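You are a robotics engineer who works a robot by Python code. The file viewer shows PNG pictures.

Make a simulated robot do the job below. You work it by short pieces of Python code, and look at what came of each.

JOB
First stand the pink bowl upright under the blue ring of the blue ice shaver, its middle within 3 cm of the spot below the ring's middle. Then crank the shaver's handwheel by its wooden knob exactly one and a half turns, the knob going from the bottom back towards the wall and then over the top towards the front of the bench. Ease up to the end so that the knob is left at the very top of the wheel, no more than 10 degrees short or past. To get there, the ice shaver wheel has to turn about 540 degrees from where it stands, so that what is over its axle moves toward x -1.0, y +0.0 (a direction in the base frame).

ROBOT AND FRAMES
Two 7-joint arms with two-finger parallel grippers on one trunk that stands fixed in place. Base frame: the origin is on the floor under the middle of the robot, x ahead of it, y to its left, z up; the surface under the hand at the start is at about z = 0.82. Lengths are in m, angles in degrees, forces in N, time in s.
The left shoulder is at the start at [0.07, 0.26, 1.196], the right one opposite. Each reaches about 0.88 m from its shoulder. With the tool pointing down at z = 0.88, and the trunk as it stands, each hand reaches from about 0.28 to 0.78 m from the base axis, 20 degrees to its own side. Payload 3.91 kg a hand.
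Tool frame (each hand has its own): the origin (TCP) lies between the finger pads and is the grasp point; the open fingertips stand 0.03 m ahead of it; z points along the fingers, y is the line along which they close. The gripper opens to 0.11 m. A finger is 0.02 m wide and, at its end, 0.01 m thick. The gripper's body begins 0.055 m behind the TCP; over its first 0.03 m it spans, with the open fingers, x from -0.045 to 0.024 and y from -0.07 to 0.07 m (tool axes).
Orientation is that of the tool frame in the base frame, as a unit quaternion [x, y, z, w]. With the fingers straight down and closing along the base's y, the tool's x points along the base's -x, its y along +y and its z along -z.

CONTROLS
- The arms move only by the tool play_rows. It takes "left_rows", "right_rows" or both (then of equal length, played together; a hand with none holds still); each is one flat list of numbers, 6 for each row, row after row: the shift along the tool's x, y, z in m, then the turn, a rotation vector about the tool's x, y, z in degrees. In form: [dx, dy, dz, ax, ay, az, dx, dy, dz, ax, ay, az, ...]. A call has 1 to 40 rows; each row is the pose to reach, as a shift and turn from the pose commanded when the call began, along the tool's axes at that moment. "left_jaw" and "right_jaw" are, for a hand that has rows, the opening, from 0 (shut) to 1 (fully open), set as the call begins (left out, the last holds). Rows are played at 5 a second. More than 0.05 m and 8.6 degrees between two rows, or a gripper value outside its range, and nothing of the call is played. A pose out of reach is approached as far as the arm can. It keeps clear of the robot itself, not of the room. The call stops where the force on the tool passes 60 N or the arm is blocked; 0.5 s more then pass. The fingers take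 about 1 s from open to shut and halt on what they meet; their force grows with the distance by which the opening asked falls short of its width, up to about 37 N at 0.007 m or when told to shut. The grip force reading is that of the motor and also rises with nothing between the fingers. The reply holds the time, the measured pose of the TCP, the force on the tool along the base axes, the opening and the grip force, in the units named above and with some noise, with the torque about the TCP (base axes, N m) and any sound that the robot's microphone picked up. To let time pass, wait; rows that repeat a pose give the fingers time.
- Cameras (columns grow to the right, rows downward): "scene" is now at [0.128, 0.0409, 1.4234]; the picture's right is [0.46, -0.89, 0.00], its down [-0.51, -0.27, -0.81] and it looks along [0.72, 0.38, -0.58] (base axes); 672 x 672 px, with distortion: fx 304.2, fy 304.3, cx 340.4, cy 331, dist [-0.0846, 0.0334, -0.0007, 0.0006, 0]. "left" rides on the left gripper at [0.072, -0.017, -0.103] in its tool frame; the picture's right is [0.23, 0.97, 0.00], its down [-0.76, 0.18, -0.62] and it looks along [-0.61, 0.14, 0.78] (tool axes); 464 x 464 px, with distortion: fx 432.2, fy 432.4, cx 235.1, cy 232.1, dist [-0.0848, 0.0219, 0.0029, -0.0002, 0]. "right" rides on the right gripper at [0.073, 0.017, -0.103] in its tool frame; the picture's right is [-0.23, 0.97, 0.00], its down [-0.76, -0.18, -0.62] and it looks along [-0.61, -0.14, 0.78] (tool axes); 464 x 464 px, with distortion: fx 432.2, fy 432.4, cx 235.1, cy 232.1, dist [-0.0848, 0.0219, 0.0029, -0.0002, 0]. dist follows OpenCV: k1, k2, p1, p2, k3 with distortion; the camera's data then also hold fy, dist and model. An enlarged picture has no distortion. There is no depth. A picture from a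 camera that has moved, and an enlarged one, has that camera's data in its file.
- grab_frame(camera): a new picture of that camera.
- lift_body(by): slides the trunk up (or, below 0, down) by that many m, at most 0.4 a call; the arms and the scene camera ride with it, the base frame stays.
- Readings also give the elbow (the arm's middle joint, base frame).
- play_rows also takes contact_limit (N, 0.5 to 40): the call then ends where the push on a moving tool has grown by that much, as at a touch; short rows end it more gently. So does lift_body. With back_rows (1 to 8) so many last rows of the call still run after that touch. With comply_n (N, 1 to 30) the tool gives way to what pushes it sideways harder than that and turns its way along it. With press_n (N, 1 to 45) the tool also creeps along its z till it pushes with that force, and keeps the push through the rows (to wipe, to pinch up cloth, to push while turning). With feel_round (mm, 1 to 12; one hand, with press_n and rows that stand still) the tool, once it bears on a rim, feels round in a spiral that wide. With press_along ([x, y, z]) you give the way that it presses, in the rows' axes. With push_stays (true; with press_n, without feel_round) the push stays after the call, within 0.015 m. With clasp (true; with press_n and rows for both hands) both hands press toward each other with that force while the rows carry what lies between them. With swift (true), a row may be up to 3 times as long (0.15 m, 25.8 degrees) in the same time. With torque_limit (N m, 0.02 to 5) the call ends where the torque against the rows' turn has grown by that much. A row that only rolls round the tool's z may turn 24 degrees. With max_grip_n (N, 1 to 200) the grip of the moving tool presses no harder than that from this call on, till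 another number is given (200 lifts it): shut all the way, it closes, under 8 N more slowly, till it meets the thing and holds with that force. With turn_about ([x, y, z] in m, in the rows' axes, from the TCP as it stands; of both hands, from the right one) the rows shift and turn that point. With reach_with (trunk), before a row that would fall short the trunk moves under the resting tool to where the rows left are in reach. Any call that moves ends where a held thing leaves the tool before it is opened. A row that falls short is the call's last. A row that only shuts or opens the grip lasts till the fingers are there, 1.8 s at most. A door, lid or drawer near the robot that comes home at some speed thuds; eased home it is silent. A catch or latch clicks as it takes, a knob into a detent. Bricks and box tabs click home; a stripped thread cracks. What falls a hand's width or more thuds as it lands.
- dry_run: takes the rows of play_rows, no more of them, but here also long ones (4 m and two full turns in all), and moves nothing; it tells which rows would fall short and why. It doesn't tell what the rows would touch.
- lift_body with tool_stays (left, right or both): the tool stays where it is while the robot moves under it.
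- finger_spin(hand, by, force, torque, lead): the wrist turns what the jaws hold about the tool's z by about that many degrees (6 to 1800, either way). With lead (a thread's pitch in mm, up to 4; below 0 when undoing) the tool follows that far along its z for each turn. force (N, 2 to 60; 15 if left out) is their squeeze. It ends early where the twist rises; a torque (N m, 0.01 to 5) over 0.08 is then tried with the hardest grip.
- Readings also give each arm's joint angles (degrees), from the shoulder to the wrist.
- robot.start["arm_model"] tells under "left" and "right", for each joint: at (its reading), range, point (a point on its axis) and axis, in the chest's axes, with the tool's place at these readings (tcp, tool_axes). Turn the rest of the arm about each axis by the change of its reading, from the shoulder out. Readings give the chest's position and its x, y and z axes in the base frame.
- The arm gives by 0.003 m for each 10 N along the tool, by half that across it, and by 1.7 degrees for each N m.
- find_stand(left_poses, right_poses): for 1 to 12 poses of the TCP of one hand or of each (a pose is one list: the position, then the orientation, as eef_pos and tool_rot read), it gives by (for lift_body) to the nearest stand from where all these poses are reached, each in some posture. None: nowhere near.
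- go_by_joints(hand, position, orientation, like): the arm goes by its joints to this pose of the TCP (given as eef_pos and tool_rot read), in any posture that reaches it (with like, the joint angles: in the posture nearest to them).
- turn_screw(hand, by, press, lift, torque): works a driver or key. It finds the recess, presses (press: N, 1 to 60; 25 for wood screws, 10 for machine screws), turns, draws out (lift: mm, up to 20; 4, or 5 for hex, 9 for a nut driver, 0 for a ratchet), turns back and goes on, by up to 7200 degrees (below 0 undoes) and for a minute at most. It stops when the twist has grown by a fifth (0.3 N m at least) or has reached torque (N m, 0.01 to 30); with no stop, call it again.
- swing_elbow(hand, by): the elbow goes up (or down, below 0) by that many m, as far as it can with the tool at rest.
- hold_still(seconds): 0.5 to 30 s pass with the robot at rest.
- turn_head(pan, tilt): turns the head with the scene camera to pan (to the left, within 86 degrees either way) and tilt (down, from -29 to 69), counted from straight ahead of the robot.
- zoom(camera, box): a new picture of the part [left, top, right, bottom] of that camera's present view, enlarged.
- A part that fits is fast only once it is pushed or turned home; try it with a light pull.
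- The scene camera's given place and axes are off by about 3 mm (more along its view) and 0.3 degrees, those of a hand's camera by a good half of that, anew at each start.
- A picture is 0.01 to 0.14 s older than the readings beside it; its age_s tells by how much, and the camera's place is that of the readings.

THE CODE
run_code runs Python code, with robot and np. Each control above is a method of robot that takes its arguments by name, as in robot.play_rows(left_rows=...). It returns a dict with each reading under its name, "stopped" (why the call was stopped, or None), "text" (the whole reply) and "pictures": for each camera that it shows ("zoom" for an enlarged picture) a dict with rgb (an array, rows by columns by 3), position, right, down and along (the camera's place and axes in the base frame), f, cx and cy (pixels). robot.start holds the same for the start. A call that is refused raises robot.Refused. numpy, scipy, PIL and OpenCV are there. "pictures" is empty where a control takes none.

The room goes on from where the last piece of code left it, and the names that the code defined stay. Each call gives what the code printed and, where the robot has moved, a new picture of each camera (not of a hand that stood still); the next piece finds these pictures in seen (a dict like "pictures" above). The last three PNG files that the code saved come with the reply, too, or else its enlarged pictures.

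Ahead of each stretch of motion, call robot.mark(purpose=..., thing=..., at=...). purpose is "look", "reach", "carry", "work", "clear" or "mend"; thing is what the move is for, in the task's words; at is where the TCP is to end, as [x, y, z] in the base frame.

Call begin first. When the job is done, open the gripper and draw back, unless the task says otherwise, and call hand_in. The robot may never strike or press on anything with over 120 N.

Request:
begin()

```text
The code runs in /workdir/runs/start0.
t: 0.0
left_eef_pos: [0.4707, 0.4244, 1.25]
left_tool_rot: [0.0, 1.0, 0.0, 0.0]
left_ft_force: [-0.6, 0.3, 0.6]
left_wrist_torque: [0.01, -0.01, -0.02]
left_width: 0.1098
left_finger_force: 0.1
left_joint angles: [-22.7, 146.7, 30.3, 90.5, -82.4, 50.3, 121.2]
left_elbow: [0.2179, 0.4556, 1.4854]
right_eef_pos: [0.387, -0.0146, 1.2843]
right_tool_rot: [0.0, 1.0, 0.0, 0.0]
right_ft_force: [0.4, 0.4, 1.0]
right_wrist_torque: [0.01, -0.01, 0.0]
right_width: 0.11
right_finger_force: 0.0
right_joint angles: [153.7, 2.3, -108.3, 96.4, -64.8, 61.5, -172.2]
right_elbow: [0.2478, -0.2442, 1.5302]
trunk travel left (down, up): [-0.706, 0.234]
chest position: [0.0001, 0.0009, 1.1953]
chest axes: [[1.0, 0.0, -0.0001], [0.0, 1.0, -0.0002], [0.0001, 0.0002, 1.0]]
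head pan, tilt: [27.6, 35.5]
at 0 s; pictures: scene, right, left
```

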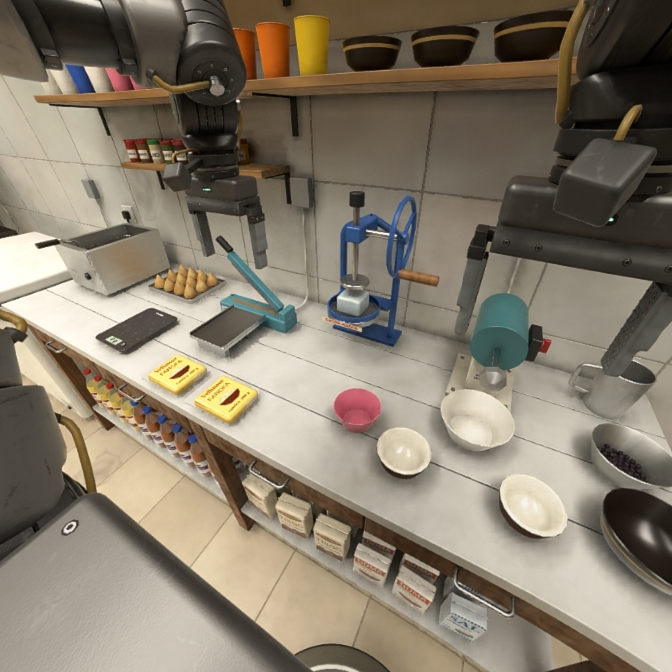

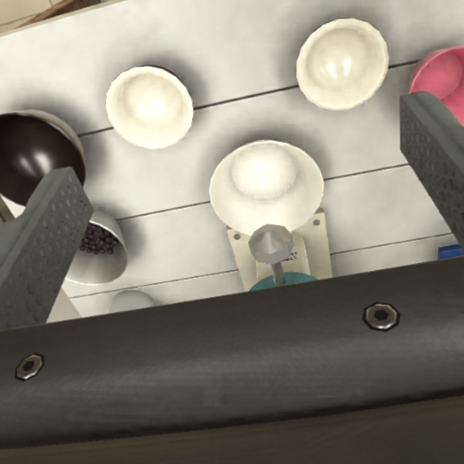

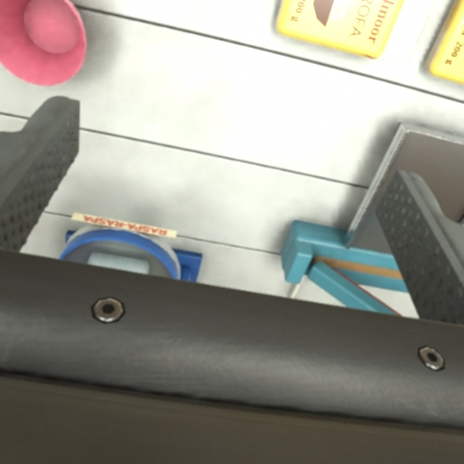

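```python
import pprint
s=robot.start
print(s.keys())
for k,v in s['pictures'].items():
    print(k,{a:(b if a!='rgb' else b.shape) for a,b in v.items()})
pprint.pprint(s['arm_model'])
z1=robot.zoom(camera='scene',box=[300,180,470,350])
z2=robot.zoom(camera='scene',box=[310,360,450,500])
print({a:(b if a!='rgb' else b.shape) for a,b in z1['pictures']['zoom'].items()})
```

```text
dict_keys(['stopped', 'text', 't', 'left_eef_pos', 'left_tool_rot', 'left_ft_force', 'left_wrist_torque', 'left_width', 'left_finger_force', 'left_joint angles', 'left_elbow', 'right_eef_pos', 'right_tool_rot', 'right_ft_force', 'right_wrist_torque', 'right_width', 'right_finger_force', 'right_joint angles', 'right_elbow', 'trunk travel left (down, up)', 'chest position', 'chest axes', 'head pan, tilt', 'pictures', 'arm_model'])
scene {'position': array([0.128 , 0.0409, 1.4234]), 'right': array([ 4.629e-01, -8.864e-01,  1.000e-04]), 'down': array([-0.5146, -0.2688, -0.8142]), 'along': array([ 0.7217,  0.3769, -0.5806]), 'f': 304.2, 'cx': 340.4, 'cy': 331.0, 'fy': 304.3, 'dist': array([-0.0846,  0.0334, -0.0007,  0.0006,  0.    ]), 'model': 'radial', 'age_s': 0.103, 'rgb': (672, 672, 3)}
right {'position': array([0.3129, 0.0035, 1.3876]), 'right': array([0.228 , 0.9737, 0.0019]), 'down': array([ 0.761 , -0.1795,  0.6235]), 'along': array([ 0.6075, -0.1406, -0.7819]), 'f': 432.2, 'cx': 235.1, 'cy': 232.1, 'fy': 432.4, 'dist': array([-0.0848,  0.0219,  0.0029, -0.0002,  0.    ]), 'model': 'radial', 'age_s': 0.112, 'rgb': (464, 464, 3)}
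left {'position': array([0.3958, 0.406 , 1.353 ]), 'right': array([-0.2266,  0.974 , -0.0013]), 'down': array([0.7615, 0.178 , 0.6232]), 'along': array([ 0.6071,  0.1403, -0.7821]), 'f': 432.2, 'cx': 235.1, 'cy': 232.1, 'fy': 432.4, 'dist': array([-0.0848,  0.0219,  0.0029, -0.0002,  0.    ]), 'model': 'radial', 'age_s': 0.128, 'rgb': (464, 464, 3)}
{'left': {'at': [-22.68, 146.68, 30.34, 90.54, -82.42, 50.34, 121.23],
          'axis': [[0.0, -1.0, -0.0002],
                   [0.9227, 0.0001, -0.3854],
                   [-0.3221, -0.5492, -0.7711],
                   [0.2834, 0.7212, -0.6321],
                   [-0.3305, -0.5453, -0.7704],
                   [-0.855, 0.5186, -0.0002],
                   [-0.0006, -0.0005, 1.0]],
          'point': [[0.0698, 0.1876, 0.0001],
                    [0.0698, 0.2599, 0.0001],
                    [0.1064, 0.3223, 0.0877],
                    [0.2197, 0.4547, 0.2895],
                    [0.4389, 0.3725, 0.294],
                    [0.4699, 0.4235, 0.2445],
                    [0.4699, 0.4235, 0.1895]],
          'range': [[-66.0, 170.0],
                    [-23.0, 147.0],
                    [-147.0, 147.0],
                    [2.0, 144.0],
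                    [-84.0, 84.0],
                    [-115.0, 115.0],
                    [-172.0, 172.0]],
          'slides': [False, False, False, False, False, False, False],
          'tcp': [0.47, 0.4236, 0.0545],
          'tool_axes': [[-1.0, 0.0001, -0.0006],
                        [0.0001, 1.0, 0.0005],
                        [0.0006, 0.0005, -1.0]]},
 'right': {'at': [153.73, 2.33, -108.27, 96.38, -64.76, 61.46, -172.16],
           'axis': [[0.0, -1.0, -0.0002],
                    [0.8968, 0.0001, -0.4424],
                    [0.4421, -0.0409, 0.8961],
                    [-0.8459, 0.3132, 0.4316],
                    [0.4725, 0.0649, 0.8789],
                    [-0.137, 0.9906, 0.0005],
                    [0.0009, 0.0007, -1.0]],
           'point': [[0.0698, -0.188, 0.0001],
                     [0.0698, -0.2604, 0.0],
                     [0.12, -0.265, 0.1018],
                     [0.2464, -0.2464, 0.3359],
                     [0.3184, -0.0245, 0.3161],
                     [0.3859, -0.0152, 0.2791],
                     [0.386, -0.0151, 0.2241]],
           'range': [[-66.0, 170.0],
                     [-23.0, 147.0],
                     [-147.0, 147.0],
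                     [2.0, 144.0],
                     [-84.0, 84.0],
                     [-115.0, 115.0],
                     [-172.0, 172.0]],
           'slides': [False, False, False, False, False, False, False],
           'tcp': [0.3861, -0.015, 0.0891],
           'tool_axes': [[-1.0, -0.0007, -0.0009],
                         [-0.0007, 1.0, 0.0007],
                         [0.0009, 0.0007, -1.0]]}}
{'position': array([0.128 , 0.0409, 1.4234]), 'right': array([ 4.629e-01, -8.864e-01,  1.000e-04]), 'down': array([-0.5146, -0.2688, -0.8142]), 'along': array([ 0.7217,  0.3769, -0.5806]), 'f': 1168.7, 'cx': 158.7, 'cy': 597.6, 'age_s': 0.103, 'rgb': (672, 672, 3)}
at 0 s; pictures: 002_zoom.png, 003_zoom.png
```

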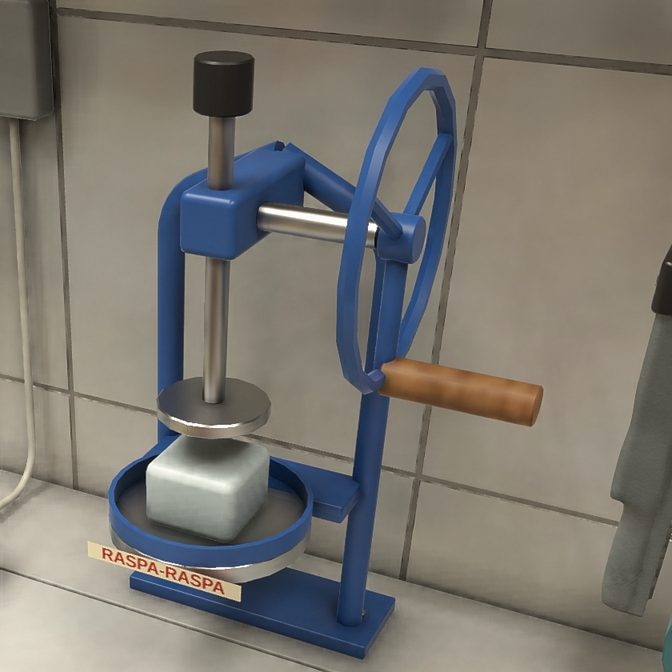

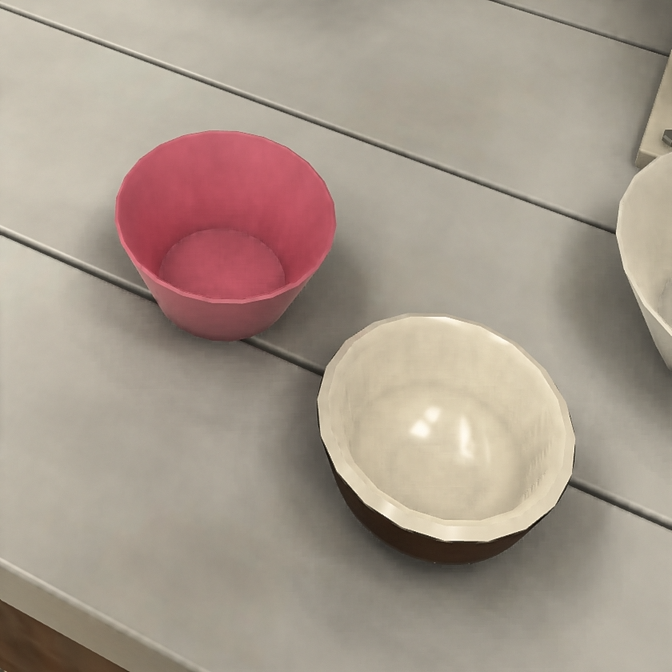

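```python
import cv2
from PIL import Image, ImageDraw
from scipy.spatial.transform import Rotation as Rot
from scipy.optimize import least_squares
np.set_printoptions(precision=4,suppress=True)
def Z(cam,box):
    return robot.zoom(camera=cam,box=box)['pictures']['zoom']
def ray(p,u,v):
    if 'dist' in p:
        K=np.array([[p['f'],0,p['cx']],[0,p['fy'],p['cy']],[0,0,1]])
        x,y=cv2.undistortPoints(np.array([[[u,v]]],float),K,np.array(p['dist']))[0,0]
    else:
        x,y=(u-p['cx'])/p['f'],(v-p['cy'])/p['f']
    d=x*np.array(p['right'])+y*np.array(p['down'])+np.array(p['along'])
    return np.array(p['position']),d/np.linalg.norm(d)
def proj(p,P):
    P=np.atleast_2d(P)-p['position']
    c=np.stack([P@p['right'],P@p['down'],P@p['along']],1)
    if 'dist' in p:
        K=np.array([[p['f'],0,p['cx']],[0,p['fy'],p['cy']],[0,0,1]])
        return cv2.projectPoints(c,np.zeros(3),np.zeros(3),K,np.array(p['dist']))[0][:,0]
    return c[:,:2]/c[:,2:]*p['f']+[p['cx'],p['cy']]
def hit(p,u,v,val,ax=2):
    o,d=ray(p,u,v); return o+d*(val-o[ax])/d[ax]
def tri(obs):
    A=np.zeros((3,3));b=np.zeros(3);R=[]
    for p,u,v in obs:
        o,d=ray(p,u,v);M=np.eye(3)-np.outer(d,d);A+=M;b+=M@o;R.append((M,o))
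    X=np.linalg.solve(A,b)
    return X,[round(float(np.linalg.norm(M@(X-o))),4) for M,o in R]
S0=dict(robot.start['pictures'])
zs=z1['pictures']['zoom']; zb=z2['pictures']['zoom']
zl=Z('left',[50,170,220,340])
zlb=Z('left',[0,0,120,120])
zrb=Z('right',[364,20,464,120])
```

```text
at 0 s; pictures: 004_zoom.png, 005_zoom.png, 006_zoom.png
```

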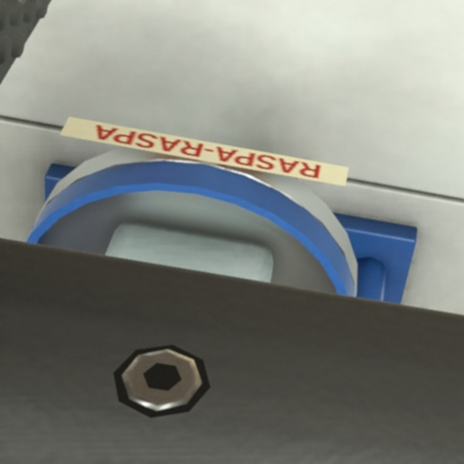

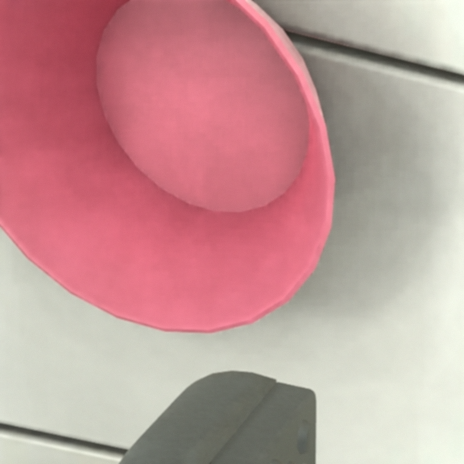

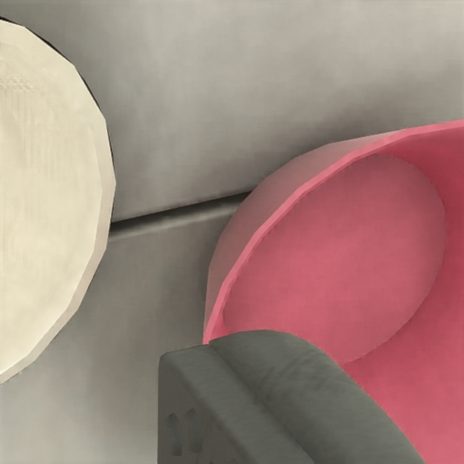

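```python
def fit_circle(obs,x0):
    def res(q):
        r=[]
        for p,pts in obs:
            for u,v in pts:
                X=hit(p,u,v,q[2]); r.append(np.hypot(X[0]-q[0],X[1]-q[1])-q[3])
        return r
    s=least_squares(res,x0); return s.x,np.std(s.fun)
rim=[(zb,[(115,211),(129,171),(168,140),(222,130),(280,145),(322,181),(336,222),(325,259),(290,290),(236,303),(180,294),(137,262)]),
 (zlb,[(0,228),(60,286),(130,322),(210,333),(280,308),(323,250),(335,180),(322,110),(290,45)]),
 (zrb,[(205,330),(225,275),(270,215),(330,166),(400,133),(460,121)])]
print('rim',fit_circle(rim,[.5,.2,.88,.055]))
bot=[(zb,[(160,272),(180,238),(222,227),(265,243),(286,277)]),(zlb,[(96,65),(115,140),(170,196),(230,212),(285,193),(309,135),(112,12)]),(zrb,[(390,155),(432,182),(446,230),(420,305),(350,361)])]
print('bottom',fit_circle(bot,[.5,.2,.83,.035]))
# sign corners
print('sign top left',tri([(zs,88,541),(zl,346,186)]))
print('sign bot left',tri([(zs,89,557),(zl,349,167)]))
print('sign top right',tri([(zs,242,584),(zl,61,135)]))
print('sign bot right',tri([(zs,242,602),(zl,69,117)]))
print('base front left top',tri([(zs,130,577),(zl,416,240)]))
print('base front left bot',tri([(zs,131,588),(zl,417,227)]))
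print('base front right top',tri([(zs,364,645),(zl,45,177)]))
print('base front right bot',tri([(zs,364,659),(zl,51,164)]))
ring=[(zs,[(108,497),(118,471),(143,455),(290,470),(309,490),(312,510),(295,533),(260,546),(215,548),(160,539),(122,519)]),
(zl,[(30,240),(70,211),(120,194),(180,191),(240,205),(295,235),(335,280)])]
print('ring',fit_circle(ring,[.75,.3,.95,.07]))
za=Z('scene',[375,185,455,265])
zc=Z('scene',[375,235,455,315])
zd=Z('scene',[315,265,405,355])
```

```text
rim (array([0.5547, 0.2234, 0.8815, 0.0548]), np.float64(0.002800128457713285))
bottom (array([0.5555, 0.2234, 0.8291, 0.0325]), np.float64(0.002525045707136792))
sign top left (array([0.7184, 0.4088, 0.9742]), [0.0042, 0.0042])
sign bot left (array([0.7187, 0.4087, 0.9606]), [0.0041, 0.0041])
sign top right (array([0.7192, 0.2903, 0.974 ]), [0.0048, 0.0048])
sign bot right (array([0.7201, 0.2896, 0.9594]), [0.0042, 0.0042])
base front left top (array([0.8641, 0.4573, 0.839 ]), [0.0044, 0.0044])
base front left bot (array([0.8649, 0.4571, 0.8266]), [0.0047, 0.0047])
base front right top (array([0.8643, 0.2414, 0.8401]), [0.0048, 0.0048])
base front right bot (array([0.8667, 0.2403, 0.8248]), [0.0043, 0.0043])
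ring (array([0.667 , 0.295 , 1.0752, 0.0633]), np.float64(0.0215717687926387))
at 0 s; pictures: 007_zoom.png, 008_zoom.png, 009_zoom.png
```

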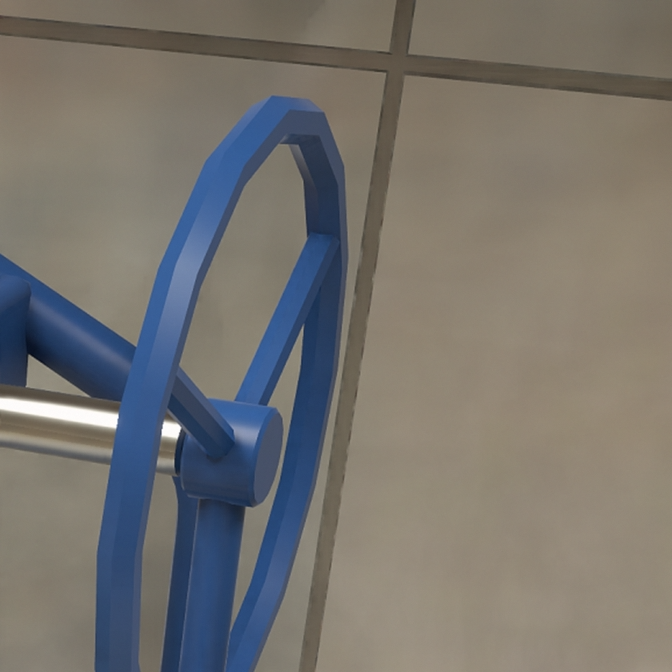

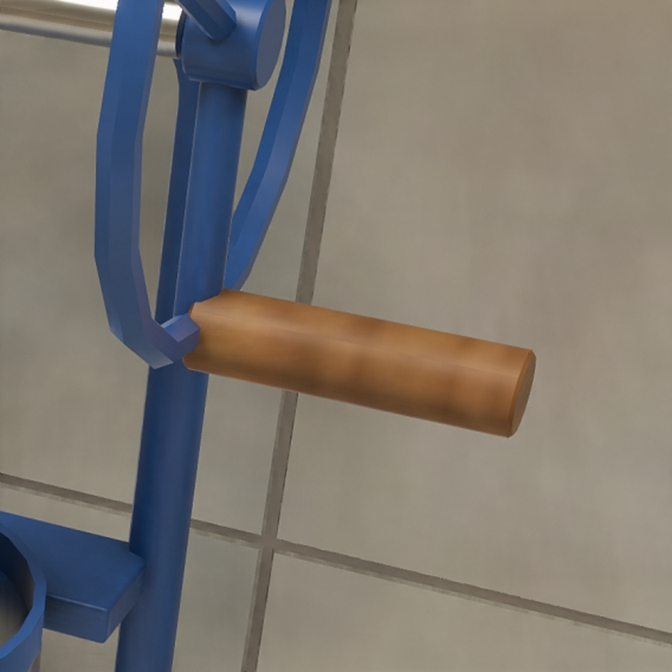

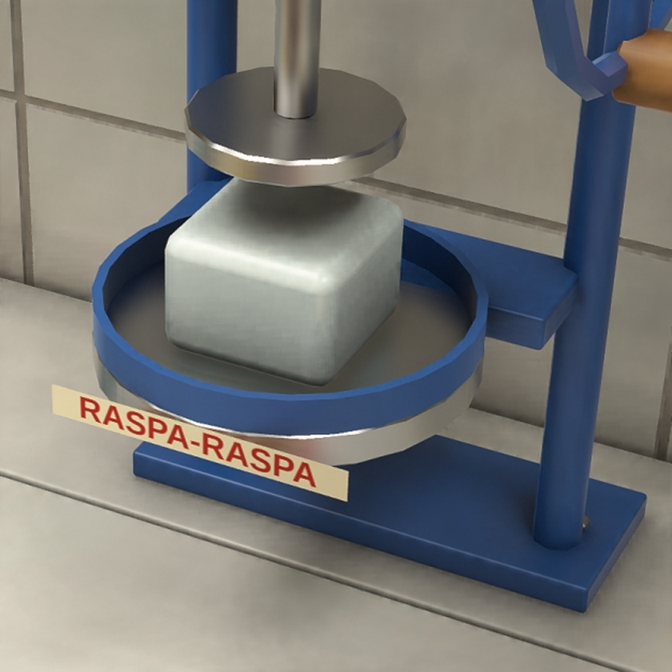

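```python
ring_s=[(93,305),(100,272),(125,243),(490,310),(480,345),(450,375),(400,395),(330,405),(250,404),(180,388),(125,360),(100,332),(450,245),(480,277)]
ring_l=[(28,238),(60,213),(110,191),(160,184),(210,188),(260,207),(305,236),(335,268),(348,295)]
def circ2(P):
    A=np.c_[2*P,np.ones(len(P))];s=np.linalg.lstsq(A,(P**2).sum(1),rcond=None)[0]
    r=np.sqrt(s[2]+s[0]**2+s[1]**2);return np.r_[s[:2],r,np.std(np.linalg.norm(P-s[:2],axis=1))]
for z in [.98,.99,1.0,1.01]:
    print(z,circ2(np.array([hit(zd,u,v,z)[:2] for u,v in ring_s])),circ2(np.array([hit(zl,u,v,z)[:2] for u,v in ring_l])))
print('spindle',[hit(zs,u,v,.352,1) for u,v in [(223,57),(222,186),(214,400)]])
for x in [.78,.79,.80,.81,.82]:
    print(x,'hub face',hit(za,267,456,x,0),'knob end',hit(zc,524,393,x,0),'knob root',hit(zc,200,330,x,0),'axle root',hit(zs,262,217,x,0))
h1=Z('scene',[130,90,320,280]);h2=Z('scene',[420,100,672,390]);h3=Z('scene',[330,185,400,255])
```

```text
0.98 [0.812  0.3538 0.077  0.0007] [0.7986 0.3506 0.075  0.0007]
0.99 [0.7965 0.3468 0.0752 0.0007] [0.7878 0.3521 0.073  0.0007]
1.0 [0.7811 0.3397 0.0735 0.0007] [0.777  0.3536 0.071  0.0007]
1.01 [0.7657 0.3326 0.0718 0.0007] [0.7662 0.3551 0.069  0.0007]
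spindle [array([0.8054, 0.352 , 1.2832]), array([0.8096, 0.352 , 1.2076]), array([0.8073, 0.352 , 1.0612])]
0.78 hub face [0.78   0.215  1.2035] knob end [0.78   0.132  1.1186] knob root [0.78   0.2243 1.1175] axle root [0.78   0.3115 1.2023]
0.79 hub face [0.79   0.2176 1.2001] knob end [0.79   0.1334 1.1139] knob root [0.79   0.2271 1.1129] axle root [0.79   0.3157 1.1989]
0.8 hub face [0.8    0.2203 1.1968] knob end [0.8    0.1348 1.1093] knob root [0.8    0.23   1.1082] axle root [0.8    0.3198 1.1955]
0.81 hub face [0.81   0.223  1.1934] knob end [0.81   0.1362 1.1046] knob root [0.81   0.2328 1.1035] axle root [0.81   0.324  1.1921]
0.82 hub face [0.82   0.2257 1.19  ] knob end [0.82   0.1376 1.0999] knob root [0.82   0.2356 1.0988] axle root [0.82   0.3281 1.1887]
at 0 s; pictures: 010_zoom.png, 011_zoom.png, 012_zoom.png
```

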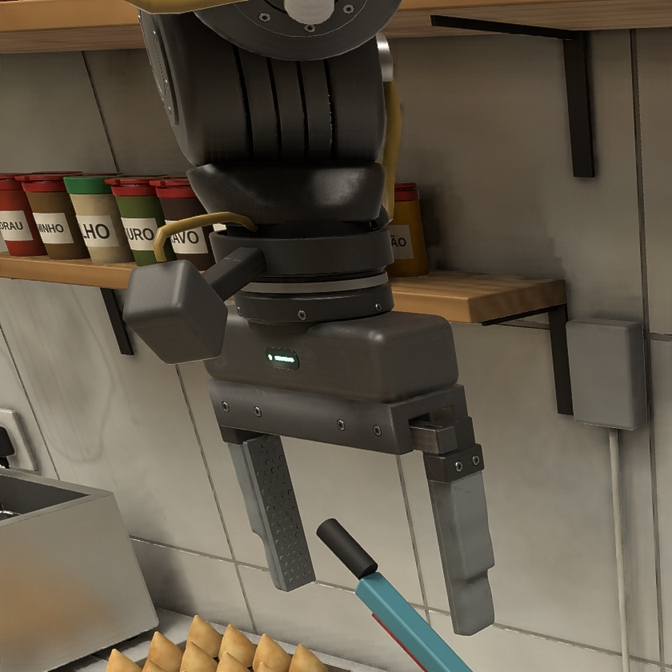

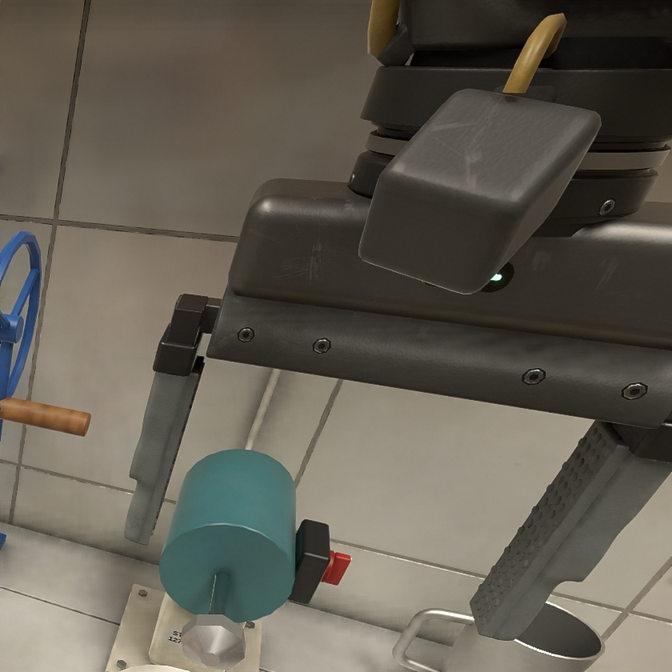

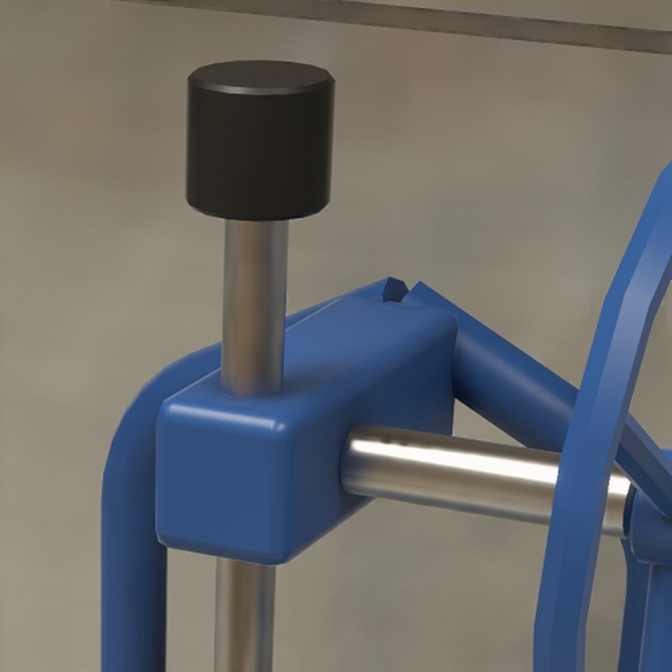

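```python
st=robot.start
def pose(r,h='left'): return np.array(r[h+'_eef_pos']),Rot.from_quat(r[h+'_tool_rot'])
print('neighbour rim',[circ2(np.array([hit(zb,u,v,z)[:2] for u,v in [(317,405),(340,350),(410,315),(480,326),(550,378),(576,445),(555,505),(480,542),(410,532),(340,470)]])) for z in (.87,.88,.89)])
print('nb right cam',[circ2(np.array([hit(S0['right'],u,v,z)[:2] for u,v in [(297,70),(315,32),(352,18),(383,35),(388,68),(370,98),(338,110),(308,98)]])) for z in (.87,.88,.89)])
sc=S0['scene']
print('bench edge',[hit(sc,u,v,.824) for u,v in [(200,425),(460,562)]], hit(zb,0,580,.824),hit(zb,150,672,.824))
print('packet',[hit(sc,u,v,.84) for u,v in [(194,402),(224,376),(257,390),(228,417)]])
print('sealer',[hit(sc,u,v,.824) for u,v in [(287,333),(298,322),(225,358)]])
print('teal',[hit(sc,u,v,1.05) for u,v in [(475,335),(485,300),(528,350)]])
# housing
cp=np.array([.072,-.017,-.103]);cr=np.array([.23,.97,0]);cd=np.array([-.76,.18,-.62]);ca=np.array([-.61,.14,.78])
def boxpts(w,l0,l1):
    return np.array([cp+cr*a*w+cd*b*w-ca*l for l in (l0,l1) for a,b in [(-1,-1),(1,-1),(1,1),(-1,1)]])
def drawbox(d,p,P,col):
    q=proj(p,P)
    for i,j in [(0,1),(1,2),(2,3),(3,0),(4,5),(5,6),(6,7),(7,4),(0,4),(1,5),(2,6),(3,7)]: d.line([*q[i],*q[j]],fill=col)
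def abox(x0,x1,y0,y1,z0,z1): return np.array([[x,y,z] for z in (z0,z1) for x,y in [(x0,y0),(x1,y0),(x1,y1),(x0,y1)]])
for p,h,m in [(h1,'left',1),(h2,'right',-1)]:
    im=Image.fromarray(p['rgb']);d=ImageDraw.Draw(im);t,R=pose(st,h)
    drawbox(d,p,t+R.apply(boxpts(.015,.002,.035)*[1,m,1]),'red')
    drawbox(d,p,t+R.apply(abox(-.045,.024,-.07,.07,-.055,-.10)),'lime')
    drawbox(d,p,t+R.apply(abox(-.01,.01,.055,.065,.03,-.055)),'yellow')
    drawbox(d,p,t+R.apply(abox(-.01,.01,-.055,-.065,.03,-.055)),'yellow')
    im.save(h+'_h.png')
```

```text
neighbour rim [array([0.5063, 0.0913, 0.055 , 0.0005]), array([0.4995, 0.0904, 0.054 , 0.0005]), array([0.4926, 0.0895, 0.053 , 0.0005])]
nb right cam [array([0.4987, 0.0934, 0.055 , 0.0003]), array([0.4951, 0.0917, 0.0539, 0.0003]), array([0.4915, 0.0899, 0.0529, 0.0003])]
bench edge [array([0.3705, 0.5493, 0.824 ]), array([ 0.3728, -0.0579,  0.824 ])] [0.3758 0.2414 0.824 ] [0.3722 0.167  0.824 ]
packet [array([0.4068, 0.6049, 0.84  ]), array([0.5137, 0.6059, 0.84  ]), array([0.5163, 0.49  , 0.84  ]), array([0.4137, 0.4941, 0.84  ])]
sealer [array([0.7794, 0.5842, 0.824 ]), array([0.8521, 0.5888, 0.824 ]), array([0.584 , 0.6766, 0.824 ])]
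teal [array([0.7104, 0.0252, 1.05  ]), array([0.8797, 0.0227, 1.05  ]), array([ 0.7073, -0.0787,  1.05  ])]
at 0 s; pictures: left_h.png, right_h.png
```

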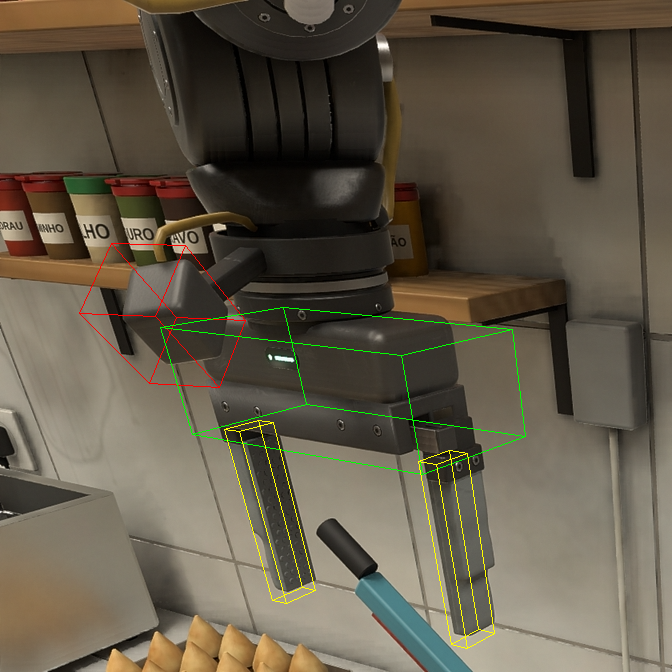

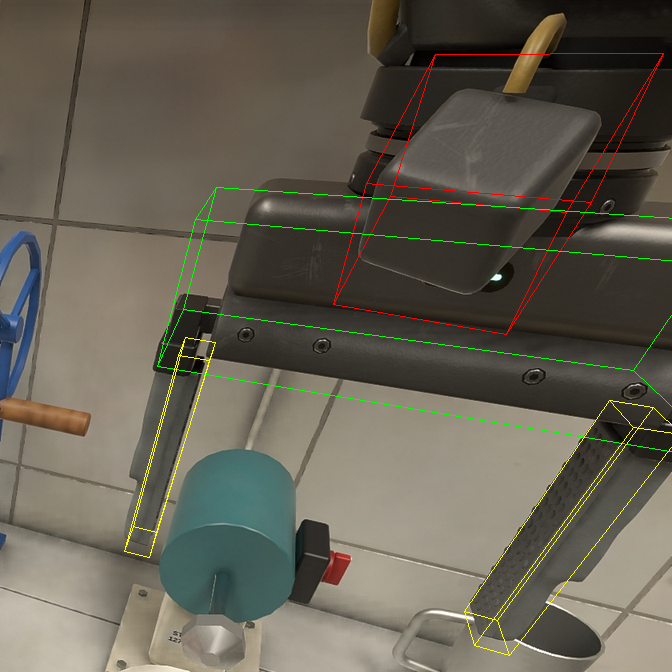

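```python
AM=st['arm_model']['left'];Q0=np.array(AM['at']);AX=np.array(AM['axis']);AX/=np.linalg.norm(AX,axis=1)[:,None];PT=np.array(AM['point']);RG=np.array(AM['range'])
TA=np.array(AM['tool_axes']).T
def fk(q,ch=np.array([0,0.0009,1.1953]),full=False):
    R=np.eye(3);t=np.zeros(3);pts=[]
    for i in range(7):
        pts.append(R@PT[i]+t+ch)
        Ri=Rot.from_rotvec(AX[i]*np.radians(q[i]-Q0[i])).as_matrix()
        t=t+R@(PT[i]-Ri@PT[i]);R=R@Ri
    P=R@np.array(AM['tcp'])+t+ch;Rr=Rot.from_matrix(R@TA)
    return (P,Rr,np.array(pts)) if full else (P,Rr)
def ik(P,R,q0,ch=np.array([0,0.0009,1.1953]),w=1e-5):
    def res(q):
        p,r=fk(q,ch);return np.r_[p-P,0.2*(r*R.inv()).as_rotvec(),w*(q-q0)]
    s=least_squares(res,np.clip(q0,RG[:,0]+1,RG[:,1]-1),bounds=(RG[:,0],RG[:,1]),x_scale=50)
    return s.x,np.linalg.norm(s.fun[:6])
def ori(yaw,tilt,roll=0):
    # tool z forward, camera on top; roll + about tool z
    B=Rot.from_matrix(np.array([[0,0,1],[0,-1,0],[1,0,0]]).T)
    return Rot.from_euler('z',yaw,degrees=True)*Rot.from_euler('y',tilt,degrees=True)*B*Rot.from_euler('z',roll,degrees=True)
print(ori(0,0,90).as_matrix())
rng=np.random.default_rng(0)
for name,P,R in [('grasp',[.537,.232,.859],ori(-25,18)),('place',[.772,.349,.859],ori(0,18)),('knob',[.81,.165,1.104],ori(8,0,90)),('back',[.90,.165,1.193],ori(8,0,90)),('front',[.72,.165,1.193],ori(8,0,90))]:
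    print(name);L=[]
    for k in range(14):
        q,e=ik(np.array(P),R,rng.uniform(RG[:,0],RG[:,1]))
        if e<1e-3: L.append((q.round(0),fk(q,full=True)[2][3].round(3)))
    for a in sorted(L,key=lambda a:a[1][2]): print('  ',*a)
```

```text
[[ 0.  0.  1.]
 [-1. -0.  0.]
 [ 0. -1.  0.]]
grasp
   [  -1.   11.    9.  117.  -44.  -33. -152.] [0.095 0.339 0.825]
   [  13.  -17.   47.  114.  -84.  -42. -162.] [0.171 0.175 0.84 ]
   [   1.   33.  -18.  117.  -16.  -30. -142.] [0.107 0.46  0.874]
   [   4.   38.  -25.  117.   -9.  -30. -140.] [0.119 0.484 0.892]
   [   7.   42.  -32.  118.   -3.  -29. -138.] [0.13  0.502 0.908]
   [  31.   55.  -74.  117.   22.  -30. -130.] [0.203 0.552 0.992]
   [  32.   55.  -75.  117.   23.  -30. -129.] [0.206 0.553 0.995]
   [  41.   56.  -89.  117.   30.  -31. -127.] [0.228 0.556 1.017]
place
   [ 32.  -0.  20.  70. -15. -31. 172.] [0.294 0.271 0.889]
   [  36.   29.  -36.   71.    1.  -26. -136.] [0.291 0.429 0.937]
   [  53.   39.  -75.   71.   11.  -28. -107.] [0.324 0.475 1.011]
   [ 62. -23.  95.  70. -17. -47.  98.] [0.389 0.143 1.026]
   [ 65. -23. 100.  70. -16. -48.  92.] [0.396 0.143 1.04 ]
   [  86.   30. -147.   70.   20.  -39.  -54.] [0.405 0.433 1.147]
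   [ 89.  -9. 147.  71.   3. -52.  31.] [0.446 0.22  1.161]
knob
   [ 46. -20.   3.  78.  23. -27.  62.] [0.346 0.131 0.97 ]
   [ 66.  17. -71.  76.  36. -55. 134.] [0.411 0.346 1.053]
   [ 109.    6. -140.   77.  -29.  -61. -105.] [0.435 0.282 1.296]
   [ 111.    1. -147.   76.  -33.  -58.  -94.] [0.432 0.254 1.308]
back
   [ 69. -13.  -4.  46.  23. -23.  80.] [0.425 0.175 1.092]
   [ 71.  -3. -32.  46.  23. -33. 108.] [0.435 0.227 1.096]
   [ 71. -20.  18.  46.  20. -17.  59.] [0.417 0.138 1.104]
   [ 72. -23.  27.  47.  18. -15.  51.] [0.415 0.126 1.112]
   [ 72. -23.  27.  47.  18. -15.  51.] [0.415 0.126 1.112]
   [ 72. -23.  27.  47.  18. -15.  51.] [0.415 0.126 1.112]
   [ 72. -23.  27.  47.  18. -15.  51.] [0.415 0.126 1.112]
   [ 76.   5. -54.  47.  17. -40. 134.] [0.442 0.269 1.12 ]
   [ 80.   8. -66.  48.  13. -43. 149.] [0.445 0.286 1.141]
   [ 81.   9. -69.  48.  11. -43. 152.] [0.445 0.29  1.147]
   [ 87.  11. -84.  48.   4. -45. 172.] [0.447 0.301 1.18 ]
   [ 105.    4. -129.   47.  -18.  -39. -130.] [0.442 0.263 1.273]
front
   [ 47. -11. -21. 101.  52. -51.  55.] [0.36  0.179 0.965]
   [ 46. -17. -14. 101.  48. -48.  50.] [0.349 0.145 0.966]
   [ 45. -23.  -7. 102.  43. -45.  44.] [0.337 0.11  0.973]
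   [ 45. -23.  -7. 102.  43. -45.  44.] [0.337 0.11  0.973]
   [ 45. -23.  -7. 102.  43. -45.  44.] [0.338 0.11  0.973]
   [ 45. -23.  -7. 102.  43. -45.  44.] [0.337 0.11  0.973]
   [ 45. -23.  -7. 102.  43. -45.  44.] [0.337 0.11  0.973]
   [ 88.  30. -91. 103.  14. -81. 168.] [0.412 0.424 1.184]
   [  91.   30.  -91.  103.   -8.  -81. -172.] [0.412 0.425 1.204]
at 0 s; pictures: none, as the robot has not moved
```

```python
from scipy.spatial.transform import Slerp
CMD=[np.array(st['left_eef_pos']),Rot.from_quat(st['left_tool_rot'])]
def rows_of(poses,base=None):
    p0,R0=base or CMD;out=[]
    for p,R in poses:
        out+=list(R0.inv().apply(np.array(p)-p0))+list((R0.inv()*R).as_rotvec(degrees=True))
    return [float(x) for x in out]
def line(a,b,n,ease=True):
    sl=Slerp([0,1],Rot.concatenate([a[1],b[1]]));out=[]
    for i in range(1,n+1):
        s=i/n
        if ease: s=s*s*(3-2*s)
        out.append((np.array(a[0])*(1-s)+np.array(b[0])*s,sl(min(s,1))))
    return out
for name,P,R in [('pre',[.47,.262,.885],ori(-25,32,180)),('grasp',[.537,.232,.857],ori(-25,32,180)),('place',[.772,.349,.857],ori(0,32,180))]:
    print(name);L=[]
    q,e=ik(np.array(P),R,Q0);print(' near',q.round(0),e,fk(q,full=True)[2][3].round(3))
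    for k in range(24):
        q,e=ik(np.array(P),R,rng.uniform(RG[:,0],RG[:,1]))
        if e<1e-3: L.append((q.round(0),fk(q,full=True)[2][3].round(3)))
    for a in sorted(L,key=lambda a:a[1][2]): print('  ',*a)
print(robot.dry_run(left_rows=rows_of(line(CMD,([.47,.262,.885],ori(-25,32,180)),16)))['text'])
```

```text
pre
 near [-66. 143.   0. 134.  40. -40.  94.] 0.041288736875102476 [0.359 0.488 1.29 ]
   [  4.  17.  19. 133. -84. -44.  69.] [0.123 0.381 0.839]
   [  3.  18.  18. 133. -83. -44.  69.] [0.121 0.385 0.84 ]
   [  15.  -23.   25.  133.   64. -110. -112.] [0.186 0.125 0.86 ]
   [  5.  52. -23. 133. -30. -44.  68.] [0.12  0.553 0.958]
   [  6.  53. -24. 133. -28. -44.  68.] [0.122 0.556 0.962]
   [  8.  56. -29. 133. -24. -44.  68.] [0.128 0.565 0.975]
   [  9.  57. -31. 133. -22. -44.  68.] [0.13  0.568 0.981]
   [ 16.  62. -44. 133. -13. -44.  68.] [0.147 0.583 1.01 ]
   [ 25.  65. -58. 133.  -5. -44.  67.] [0.163 0.592 1.035]
   [ 28.  66. -63. 133.  -3. -44.  67.] [0.169 0.594 1.042]
   [ 45.  67. -85. 133.   7. -44.  67.] [0.194 0.598 1.074]
   [ 50.  67. -93. 133.  10. -44.  67.] [0.203 0.598 1.083]
   [  58.   67. -103.  133.   15.  -44.   67.] [0.215 0.597 1.096]
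grasp
 near [-66. 147.  11. 124.  22. -36. 112.] 0.060920695429786835 [0.375 0.462 1.298]
   [ 10.   2.  22. 117. -79. -52.  44.] [0.165 0.285 0.829]
   [  8.  26.  -5. 119. -50. -46.  53.] [0.147 0.422 0.861]
   [ 10.  35. -17. 119. -39. -44.  57.] [0.155 0.469 0.89 ]
   [ 17.  45. -33. 120. -26. -43.  62.] [0.175 0.515 0.933]
   [ 25.  51. -49. 120. -16. -42.  66.] [0.198 0.541 0.973]
   [ 29.  53. -54. 120. -14. -42.  67.] [0.205 0.546 0.985]
   [  89.   45. -147.  120.   33.  -44.   84.] [0.35  0.516 1.165]
place
 near [-66. 147.  18.  92.   1. -22. 142.] 0.11147577564596481 [0.376 0.459 1.3  ]
   [ 36.   1.  18.  71. -11. -49.  -8.] [0.315 0.274 0.905]
   [ 35.  13.  -1.  70. -16. -45.  18.] [0.306 0.345 0.91 ]
   [ 40. -10.  36.  71.  -4. -51. -34.] [0.333 0.213 0.926]
   [ 37.  21. -14.  70. -18. -42.  34.] [0.307 0.388 0.927]
   [ 39.  26. -25.  70. -18. -40.  45.] [0.31  0.416 0.946]
   [ 48. -17.  53.  71.   4. -51. -57.] [0.356 0.171 0.963]
   [ 43.  31. -36.  70. -18. -38.  56.] [0.316 0.439 0.968]
   [ 45.  33. -43.  70. -17. -36.  61.] [0.32  0.449 0.981]
   [ 57.  39. -68.  70. -15. -33.  81.] [0.339 0.475 1.033]
   [ 65. -23.  84.  71.  14. -48. -95.] [0.398 0.142 1.046]
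   [ 64.  40. -83.  71. -12. -31.  91.] [0.351 0.48  1.064]
   [ 65.  40. -85.  71. -12. -31.  92.] [0.352 0.48  1.067]
   [ 70.  40. -95.  71. -10. -30.  99.] [0.361 0.479 1.088]
   [  86.   35. -128.   71.   -4.  -28.  122.] [0.392 0.456 1.151]
left hand would fall short: row 13, 14, 15, 16 (row 13: joint 1 at its end (1 is at the shoulder); short by 0.006 m and 1.0 degrees; another posture of the arm reaches the last pose; with reach_with the robot looks for a place from which the rows are in reach)
at 0 s; pictures: scene
```

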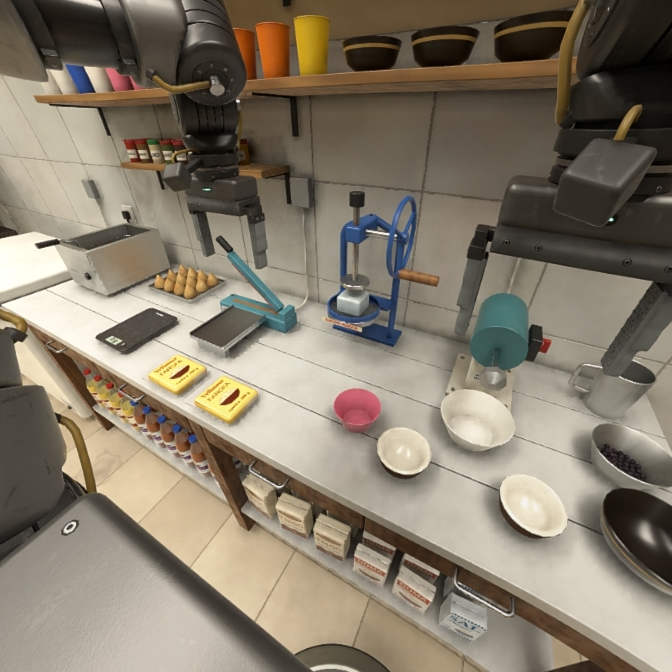

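```python
P1=np.array([.47,.30,1.06]);R1=ori(-22,32,180)
for seed in ([10,55,-20,130,-20,-60,70],[25,60,-50,130,0,-60,70],[45,65,-75,130,10,-60,70]):
    q,e=ik(P1,R1,np.array(seed,float));print(q.round(0),e)
    for s_ in np.linspace(0,1,9):
        p,r,pts=fk(Q0+(q-Q0)*s_,full=True);print('   ',p.round(3),r.apply([0,0,1]).round(2),'elbow',pts[3].round(2),'wrist',pts[5].round(2))
def campic(P,R): return dict(position=P+R.apply(cp),right=R.apply(cr),down=R.apply(cd),along=R.apply(ca),f=432.2,cx=235.1,cy=232.1)
print(proj(campic(P1,R1),np.array([[.81,.223,1.193],[.81,.136,1.104],[.81,.233,1.104],[.719,.349,.96]])))
```

```text
[ 137.   69. -147.  144.  -22.  -36.  117.] 0.006894807249876023
    [0.47  0.424 1.25 ] [ 0.  0. -1.] elbow [0.22 0.46 1.48] wrist [0.47 0.42 1.44]
    [0.408 0.558 1.248] [ 0.18  0.08 -0.98] elbow [0.11 0.52 1.47] wrist [0.37 0.54 1.43]
    [0.354 0.634 1.188] [ 0.31  0.07 -0.95] elbow [0.03 0.57 1.42] wrist [0.3  0.62 1.37]
    [0.344 0.643 1.098] [ 0.42 -0.   -0.91] elbow [-0.01  0.6   1.34] wrist [0.26 0.64 1.27]
    [0.38  0.59  1.024] [ 0.54 -0.12 -0.84] elbow [0.   0.63 1.26] wrist [0.28 0.61 1.18]
    [0.434 0.5   0.992] [ 0.62 -0.24 -0.75] elbow [0.05 0.64 1.21] wrist [0.32 0.54 1.13]
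    [0.472 0.403 0.999] [ 0.68 -0.33 -0.65] elbow [0.11 0.64 1.19] wrist [0.34 0.47 1.12]
    [0.484 0.33  1.026] [ 0.72 -0.37 -0.58] elbow [0.16 0.63 1.22] wrist [0.35 0.4  1.14]
    [0.475 0.302 1.059] [ 0.78 -0.33 -0.53] elbow [0.19 0.61 1.29] wrist [0.33 0.37 1.16]
[ 137.   69. -147.  144.  -22.  -36.  117.] 0.0068948080706149025
    [0.47  0.424 1.25 ] [ 0.  0. -1.] elbow [0.22 0.46 1.48] wrist [0.47 0.42 1.44]
    [0.408 0.558 1.248] [ 0.18  0.08 -0.98] elbow [0.11 0.52 1.47] wrist [0.37 0.54 1.43]
    [0.354 0.634 1.188] [ 0.31  0.07 -0.95] elbow [0.03 0.57 1.42] wrist [0.3  0.62 1.37]
    [0.344 0.643 1.098] [ 0.42 -0.   -0.91] elbow [-0.01  0.6   1.34] wrist [0.26 0.64 1.27]
    [0.38  0.59  1.024] [ 0.54 -0.12 -0.84] elbow [0.   0.63 1.26] wrist [0.28 0.61 1.18]
    [0.434 0.5   0.992] [ 0.62 -0.24 -0.75] elbow [0.05 0.64 1.21] wrist [0.32 0.54 1.13]
    [0.472 0.403 0.999] [ 0.68 -0.33 -0.65] elbow [0.11 0.64 1.19] wrist [0.34 0.47 1.12]
    [0.484 0.33  1.026] [ 0.72 -0.37 -0.58] elbow [0.16 0.63 1.22] wrist [0.35 0.4  1.14]
    [0.475 0.302 1.059] [ 0.78 -0.33 -0.53] elbow [0.19 0.61 1.29] wrist [0.33 0.37 1.16]
[ 137.   69. -147.  144.  -22.  -36.  117.] 0.006894807796761426
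    [0.47  0.424 1.25 ] [ 0.  0. -1.] elbow [0.22 0.46 1.48] wrist [0.47 0.42 1.44]
    [0.408 0.558 1.248] [ 0.18  0.08 -0.98] elbow [0.11 0.52 1.47] wrist [0.37 0.54 1.43]
    [0.354 0.634 1.188] [ 0.31  0.07 -0.95] elbow [0.03 0.57 1.42] wrist [0.3  0.62 1.37]
    [0.344 0.643 1.098] [ 0.42 -0.   -0.91] elbow [-0.01  0.6   1.34] wrist [0.26 0.64 1.27]
    [0.38  0.59  1.024] [ 0.54 -0.12 -0.84] elbow [0.   0.63 1.26] wrist [0.28 0.61 1.18]
    [0.434 0.5   0.992] [ 0.62 -0.24 -0.75] elbow [0.05 0.64 1.21] wrist [0.32 0.54 1.13]
    [0.472 0.403 0.999] [ 0.68 -0.33 -0.65] elbow [0.11 0.64 1.19] wrist [0.34 0.47 1.12]
    [0.484 0.33  1.026] [ 0.72 -0.37 -0.58] elbow [0.16 0.63 1.22] wrist [0.35 0.4  1.14]
    [0.475 0.302 1.059] [ 0.78 -0.33 -0.53] elbow [0.19 0.61 1.29] wrist [0.33 0.37 1.16]
[[222.9843 312.9019]
 [167.0538 219.9142]
 [247.0564 238.0987]
 [395.5873 101.0741]]
at 0 s; pictures: none, as the robot has not moved
```

```python
BC=np.array([.555,.2234,0]);u=np.array([np.cos(np.radians(22)),-np.sin(np.radians(22)),0])
P1=BC-0.10*u+[0,0,.925];R1=ori(-22,32,180);print(P1)
for seed in ([15,60,-35,135,-20,-50,70],[35,68,-65,135,0,-50,70],[60,70,-95,135,10,-50,70]):
    q,e=ik(P1,R1,np.array(seed,float));print(q.round(0),e)
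    for s_ in np.linspace(0,1,11):
        p,r,pts=fk(Q0+(q-Q0)*s_,full=True);print('   ',p.round(3),r.apply([0,0,1]).round(2),'elbow',pts[3].round(2),'wrist',pts[5].round(2))
```

```text
[0.4623 0.2609 0.925 ]
[ 20.  62. -40. 140. -27. -52.  83.] 3.059548222227587e-06
    [0.47  0.424 1.25 ] [ 0.  0. -1.] elbow [0.22 0.46 1.48] wrist [0.47 0.42 1.44]
    [0.46  0.493 1.215] [ 0.09  0.04 -1.  ] elbow [0.19 0.5  1.46] wrist [0.44 0.49 1.4 ]
    [0.45  0.543 1.169] [ 0.17  0.05 -0.98] elbow [0.16 0.55 1.43] wrist [0.42 0.53 1.36]
    [0.442 0.571 1.115] [ 0.26  0.05 -0.97] elbow [0.13 0.58 1.39] wrist [0.39 0.56 1.3 ]
    [0.439 0.577 1.059] [ 0.35  0.03 -0.94] elbow [0.11 0.61 1.34] wrist [0.37 0.57 1.24]
    [0.441 0.559 1.005] [ 0.44 -0.02 -0.9 ] elbow [0.1  0.63 1.29] wrist [0.36 0.56 1.18]
    [0.448 0.521 0.961] [ 0.53 -0.07 -0.84] elbow [0.1  0.64 1.23] wrist [0.35 0.53 1.12]
    [0.457 0.467 0.929] [ 0.62 -0.13 -0.78] elbow [0.1  0.64 1.17] wrist [0.34 0.49 1.08]
    [0.464 0.402 0.912] [ 0.69 -0.2  -0.7 ] elbow [0.11 0.63 1.12] wrist [0.33 0.44 1.04]
    [0.467 0.331 0.912] [ 0.75 -0.26 -0.61] elbow [0.13 0.61 1.06] wrist [0.33 0.38 1.03]
    [0.462 0.261 0.925] [ 0.79 -0.32 -0.53] elbow [0.16 0.58 1.02] wrist [0.31 0.32 1.03]
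[ 39.  68. -68. 140.  -9. -52.  78.] 2.4736339042500578e-06
    [0.47  0.424 1.25 ] [ 0.  0. -1.] elbow [0.22 0.46 1.48] wrist [0.47 0.42 1.44]
    [0.459 0.502 1.22 ] [ 0.11  0.05 -0.99] elbow [0.18 0.5  1.47] wrist [0.44 0.49 1.41]
    [0.446 0.559 1.177] [ 0.21  0.07 -0.98] elbow [0.15 0.54 1.44] wrist [0.41 0.54 1.36]
    [0.437 0.591 1.123] [ 0.3   0.07 -0.95] elbow [0.12 0.58 1.4 ] wrist [0.38 0.58 1.3 ]
    [0.435 0.597 1.065] [ 0.4   0.04 -0.92] elbow [0.1  0.61 1.35] wrist [0.36 0.59 1.24]
    [0.439 0.576 1.009] [ 0.5  -0.01 -0.87] elbow [0.08 0.63 1.3 ] wrist [0.34 0.58 1.17]
    [0.45  0.533 0.964] [ 0.59 -0.07 -0.8 ] elbow [0.08 0.64 1.25] wrist [0.34 0.55 1.12]
    [0.461 0.473 0.933] [ 0.67 -0.14 -0.73] elbow [0.1  0.64 1.19] wrist [0.33 0.5  1.07]
    [0.47  0.403 0.917] [ 0.73 -0.2  -0.65] elbow [0.12 0.63 1.15] wrist [0.33 0.44 1.04]
    [0.471 0.33  0.916] [ 0.77 -0.26 -0.58] elbow [0.15 0.62 1.1 ] wrist [0.32 0.38 1.03]
    [0.462 0.261 0.925] [ 0.79 -0.32 -0.53] elbow [0.18 0.6  1.07] wrist [0.31 0.32 1.03]
[ 60.  69. -98. 140.   6. -52.  75.] 1.0915926130009305e-06
    [0.47  0.424 1.25 ] [ 0.  0. -1.] elbow [0.22 0.46 1.48] wrist [0.47 0.42 1.44]
    [0.455 0.513 1.225] [ 0.13  0.06 -0.99] elbow [0.17 0.5  1.47] wrist [0.43 0.5  1.41]
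    [0.437 0.578 1.181] [ 0.24  0.08 -0.97] elbow [0.13 0.54 1.44] wrist [0.39 0.56 1.37]
    [0.425 0.613 1.124] [ 0.34  0.07 -0.94] elbow [0.09 0.58 1.4 ] wrist [0.36 0.6  1.3 ]
    [0.422 0.616 1.061] [ 0.45  0.03 -0.89] elbow [0.07 0.61 1.35] wrist [0.34 0.61 1.23]
    [0.431 0.589 1.002] [ 0.55 -0.03 -0.83] elbow [0.06 0.63 1.3 ] wrist [0.33 0.59 1.16]
    [0.446 0.537 0.956] [ 0.64 -0.09 -0.76] elbow [0.07 0.64 1.24] wrist [0.32 0.56 1.1 ]
    [0.463 0.469 0.928] [ 0.72 -0.16 -0.68] elbow [0.09 0.64 1.19] wrist [0.33 0.5  1.06]
    [0.473 0.395 0.916] [ 0.76 -0.23 -0.6 ] elbow [0.12 0.63 1.15] wrist [0.33 0.44 1.03]
    [0.473 0.323 0.918] [ 0.79 -0.28 -0.55] elbow [0.16 0.62 1.12] wrist [0.32 0.38 1.02]
    [0.462 0.261 0.925] [ 0.79 -0.32 -0.53] elbow [0.21 0.6  1.11] wrist [0.31 0.32 1.03]
at 0 s; pictures: none, as the robot has not moved
```

```python
def show(r):
    print({k:r[k] for k in r if k.startswith('left_') or k in('stopped','t','chest position')})
robot.mark(purpose='reach',thing='pink bowl',at=[float(x) for x in BC-0.02*u+[0,0,.857]])
r=robot.go_by_joints(hand='left',position=[float(x) for x in P1],orientation=[float(x) for x in R1.as_quat()],like=[20,62,-40,140,-27,-52,83])
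print(r['text']);CMD=[P1.copy(),R1]
```

```text
t: 3.5
left_eef_pos: [0.4618, 0.2609, 0.9248]
left_tool_rot: [0.169, 0.858, -0.093, 0.476]
left_ft_force: [-0.3, -0.2, -0.4]
left_wrist_torque: [0.02, 0.03, 0.01]
left_width: 0.1098
left_finger_force: 0.0
left_joint angles: [20.0, 61.9, -39.4, 139.8, -27.2, -51.3, 82.0]
left_elbow: [0.1591, 0.5855, 1.0173]
right_eef_pos: [0.3872, -0.0143, 1.2842]
right_tool_rot: [0.0, 1.0, 0.0, 0.0]
right_ft_force: [-0.4, -0.6, 0.6]
right_wrist_torque: [0.0, -0.01, 0.0]
right_width: 0.11
right_finger_force: 0.1
right_joint angles: [153.7, 2.2, -108.3, 96.2, -64.9, 61.5, -172.3]
right_elbow: [0.2456, -0.2457, 1.5284]
trunk travel left (down, up): [-0.706, 0.234]
chest position: [0.0, 0.001, 1.1948]
chest axes: [[1.0, 0.0, -0.0001], [0.0, 1.0, -0.0002], [0.0001, 0.0002, 1.0]]
head pan, tilt: [27.6, 35.5]
at 3 s; pictures: scene, left
```

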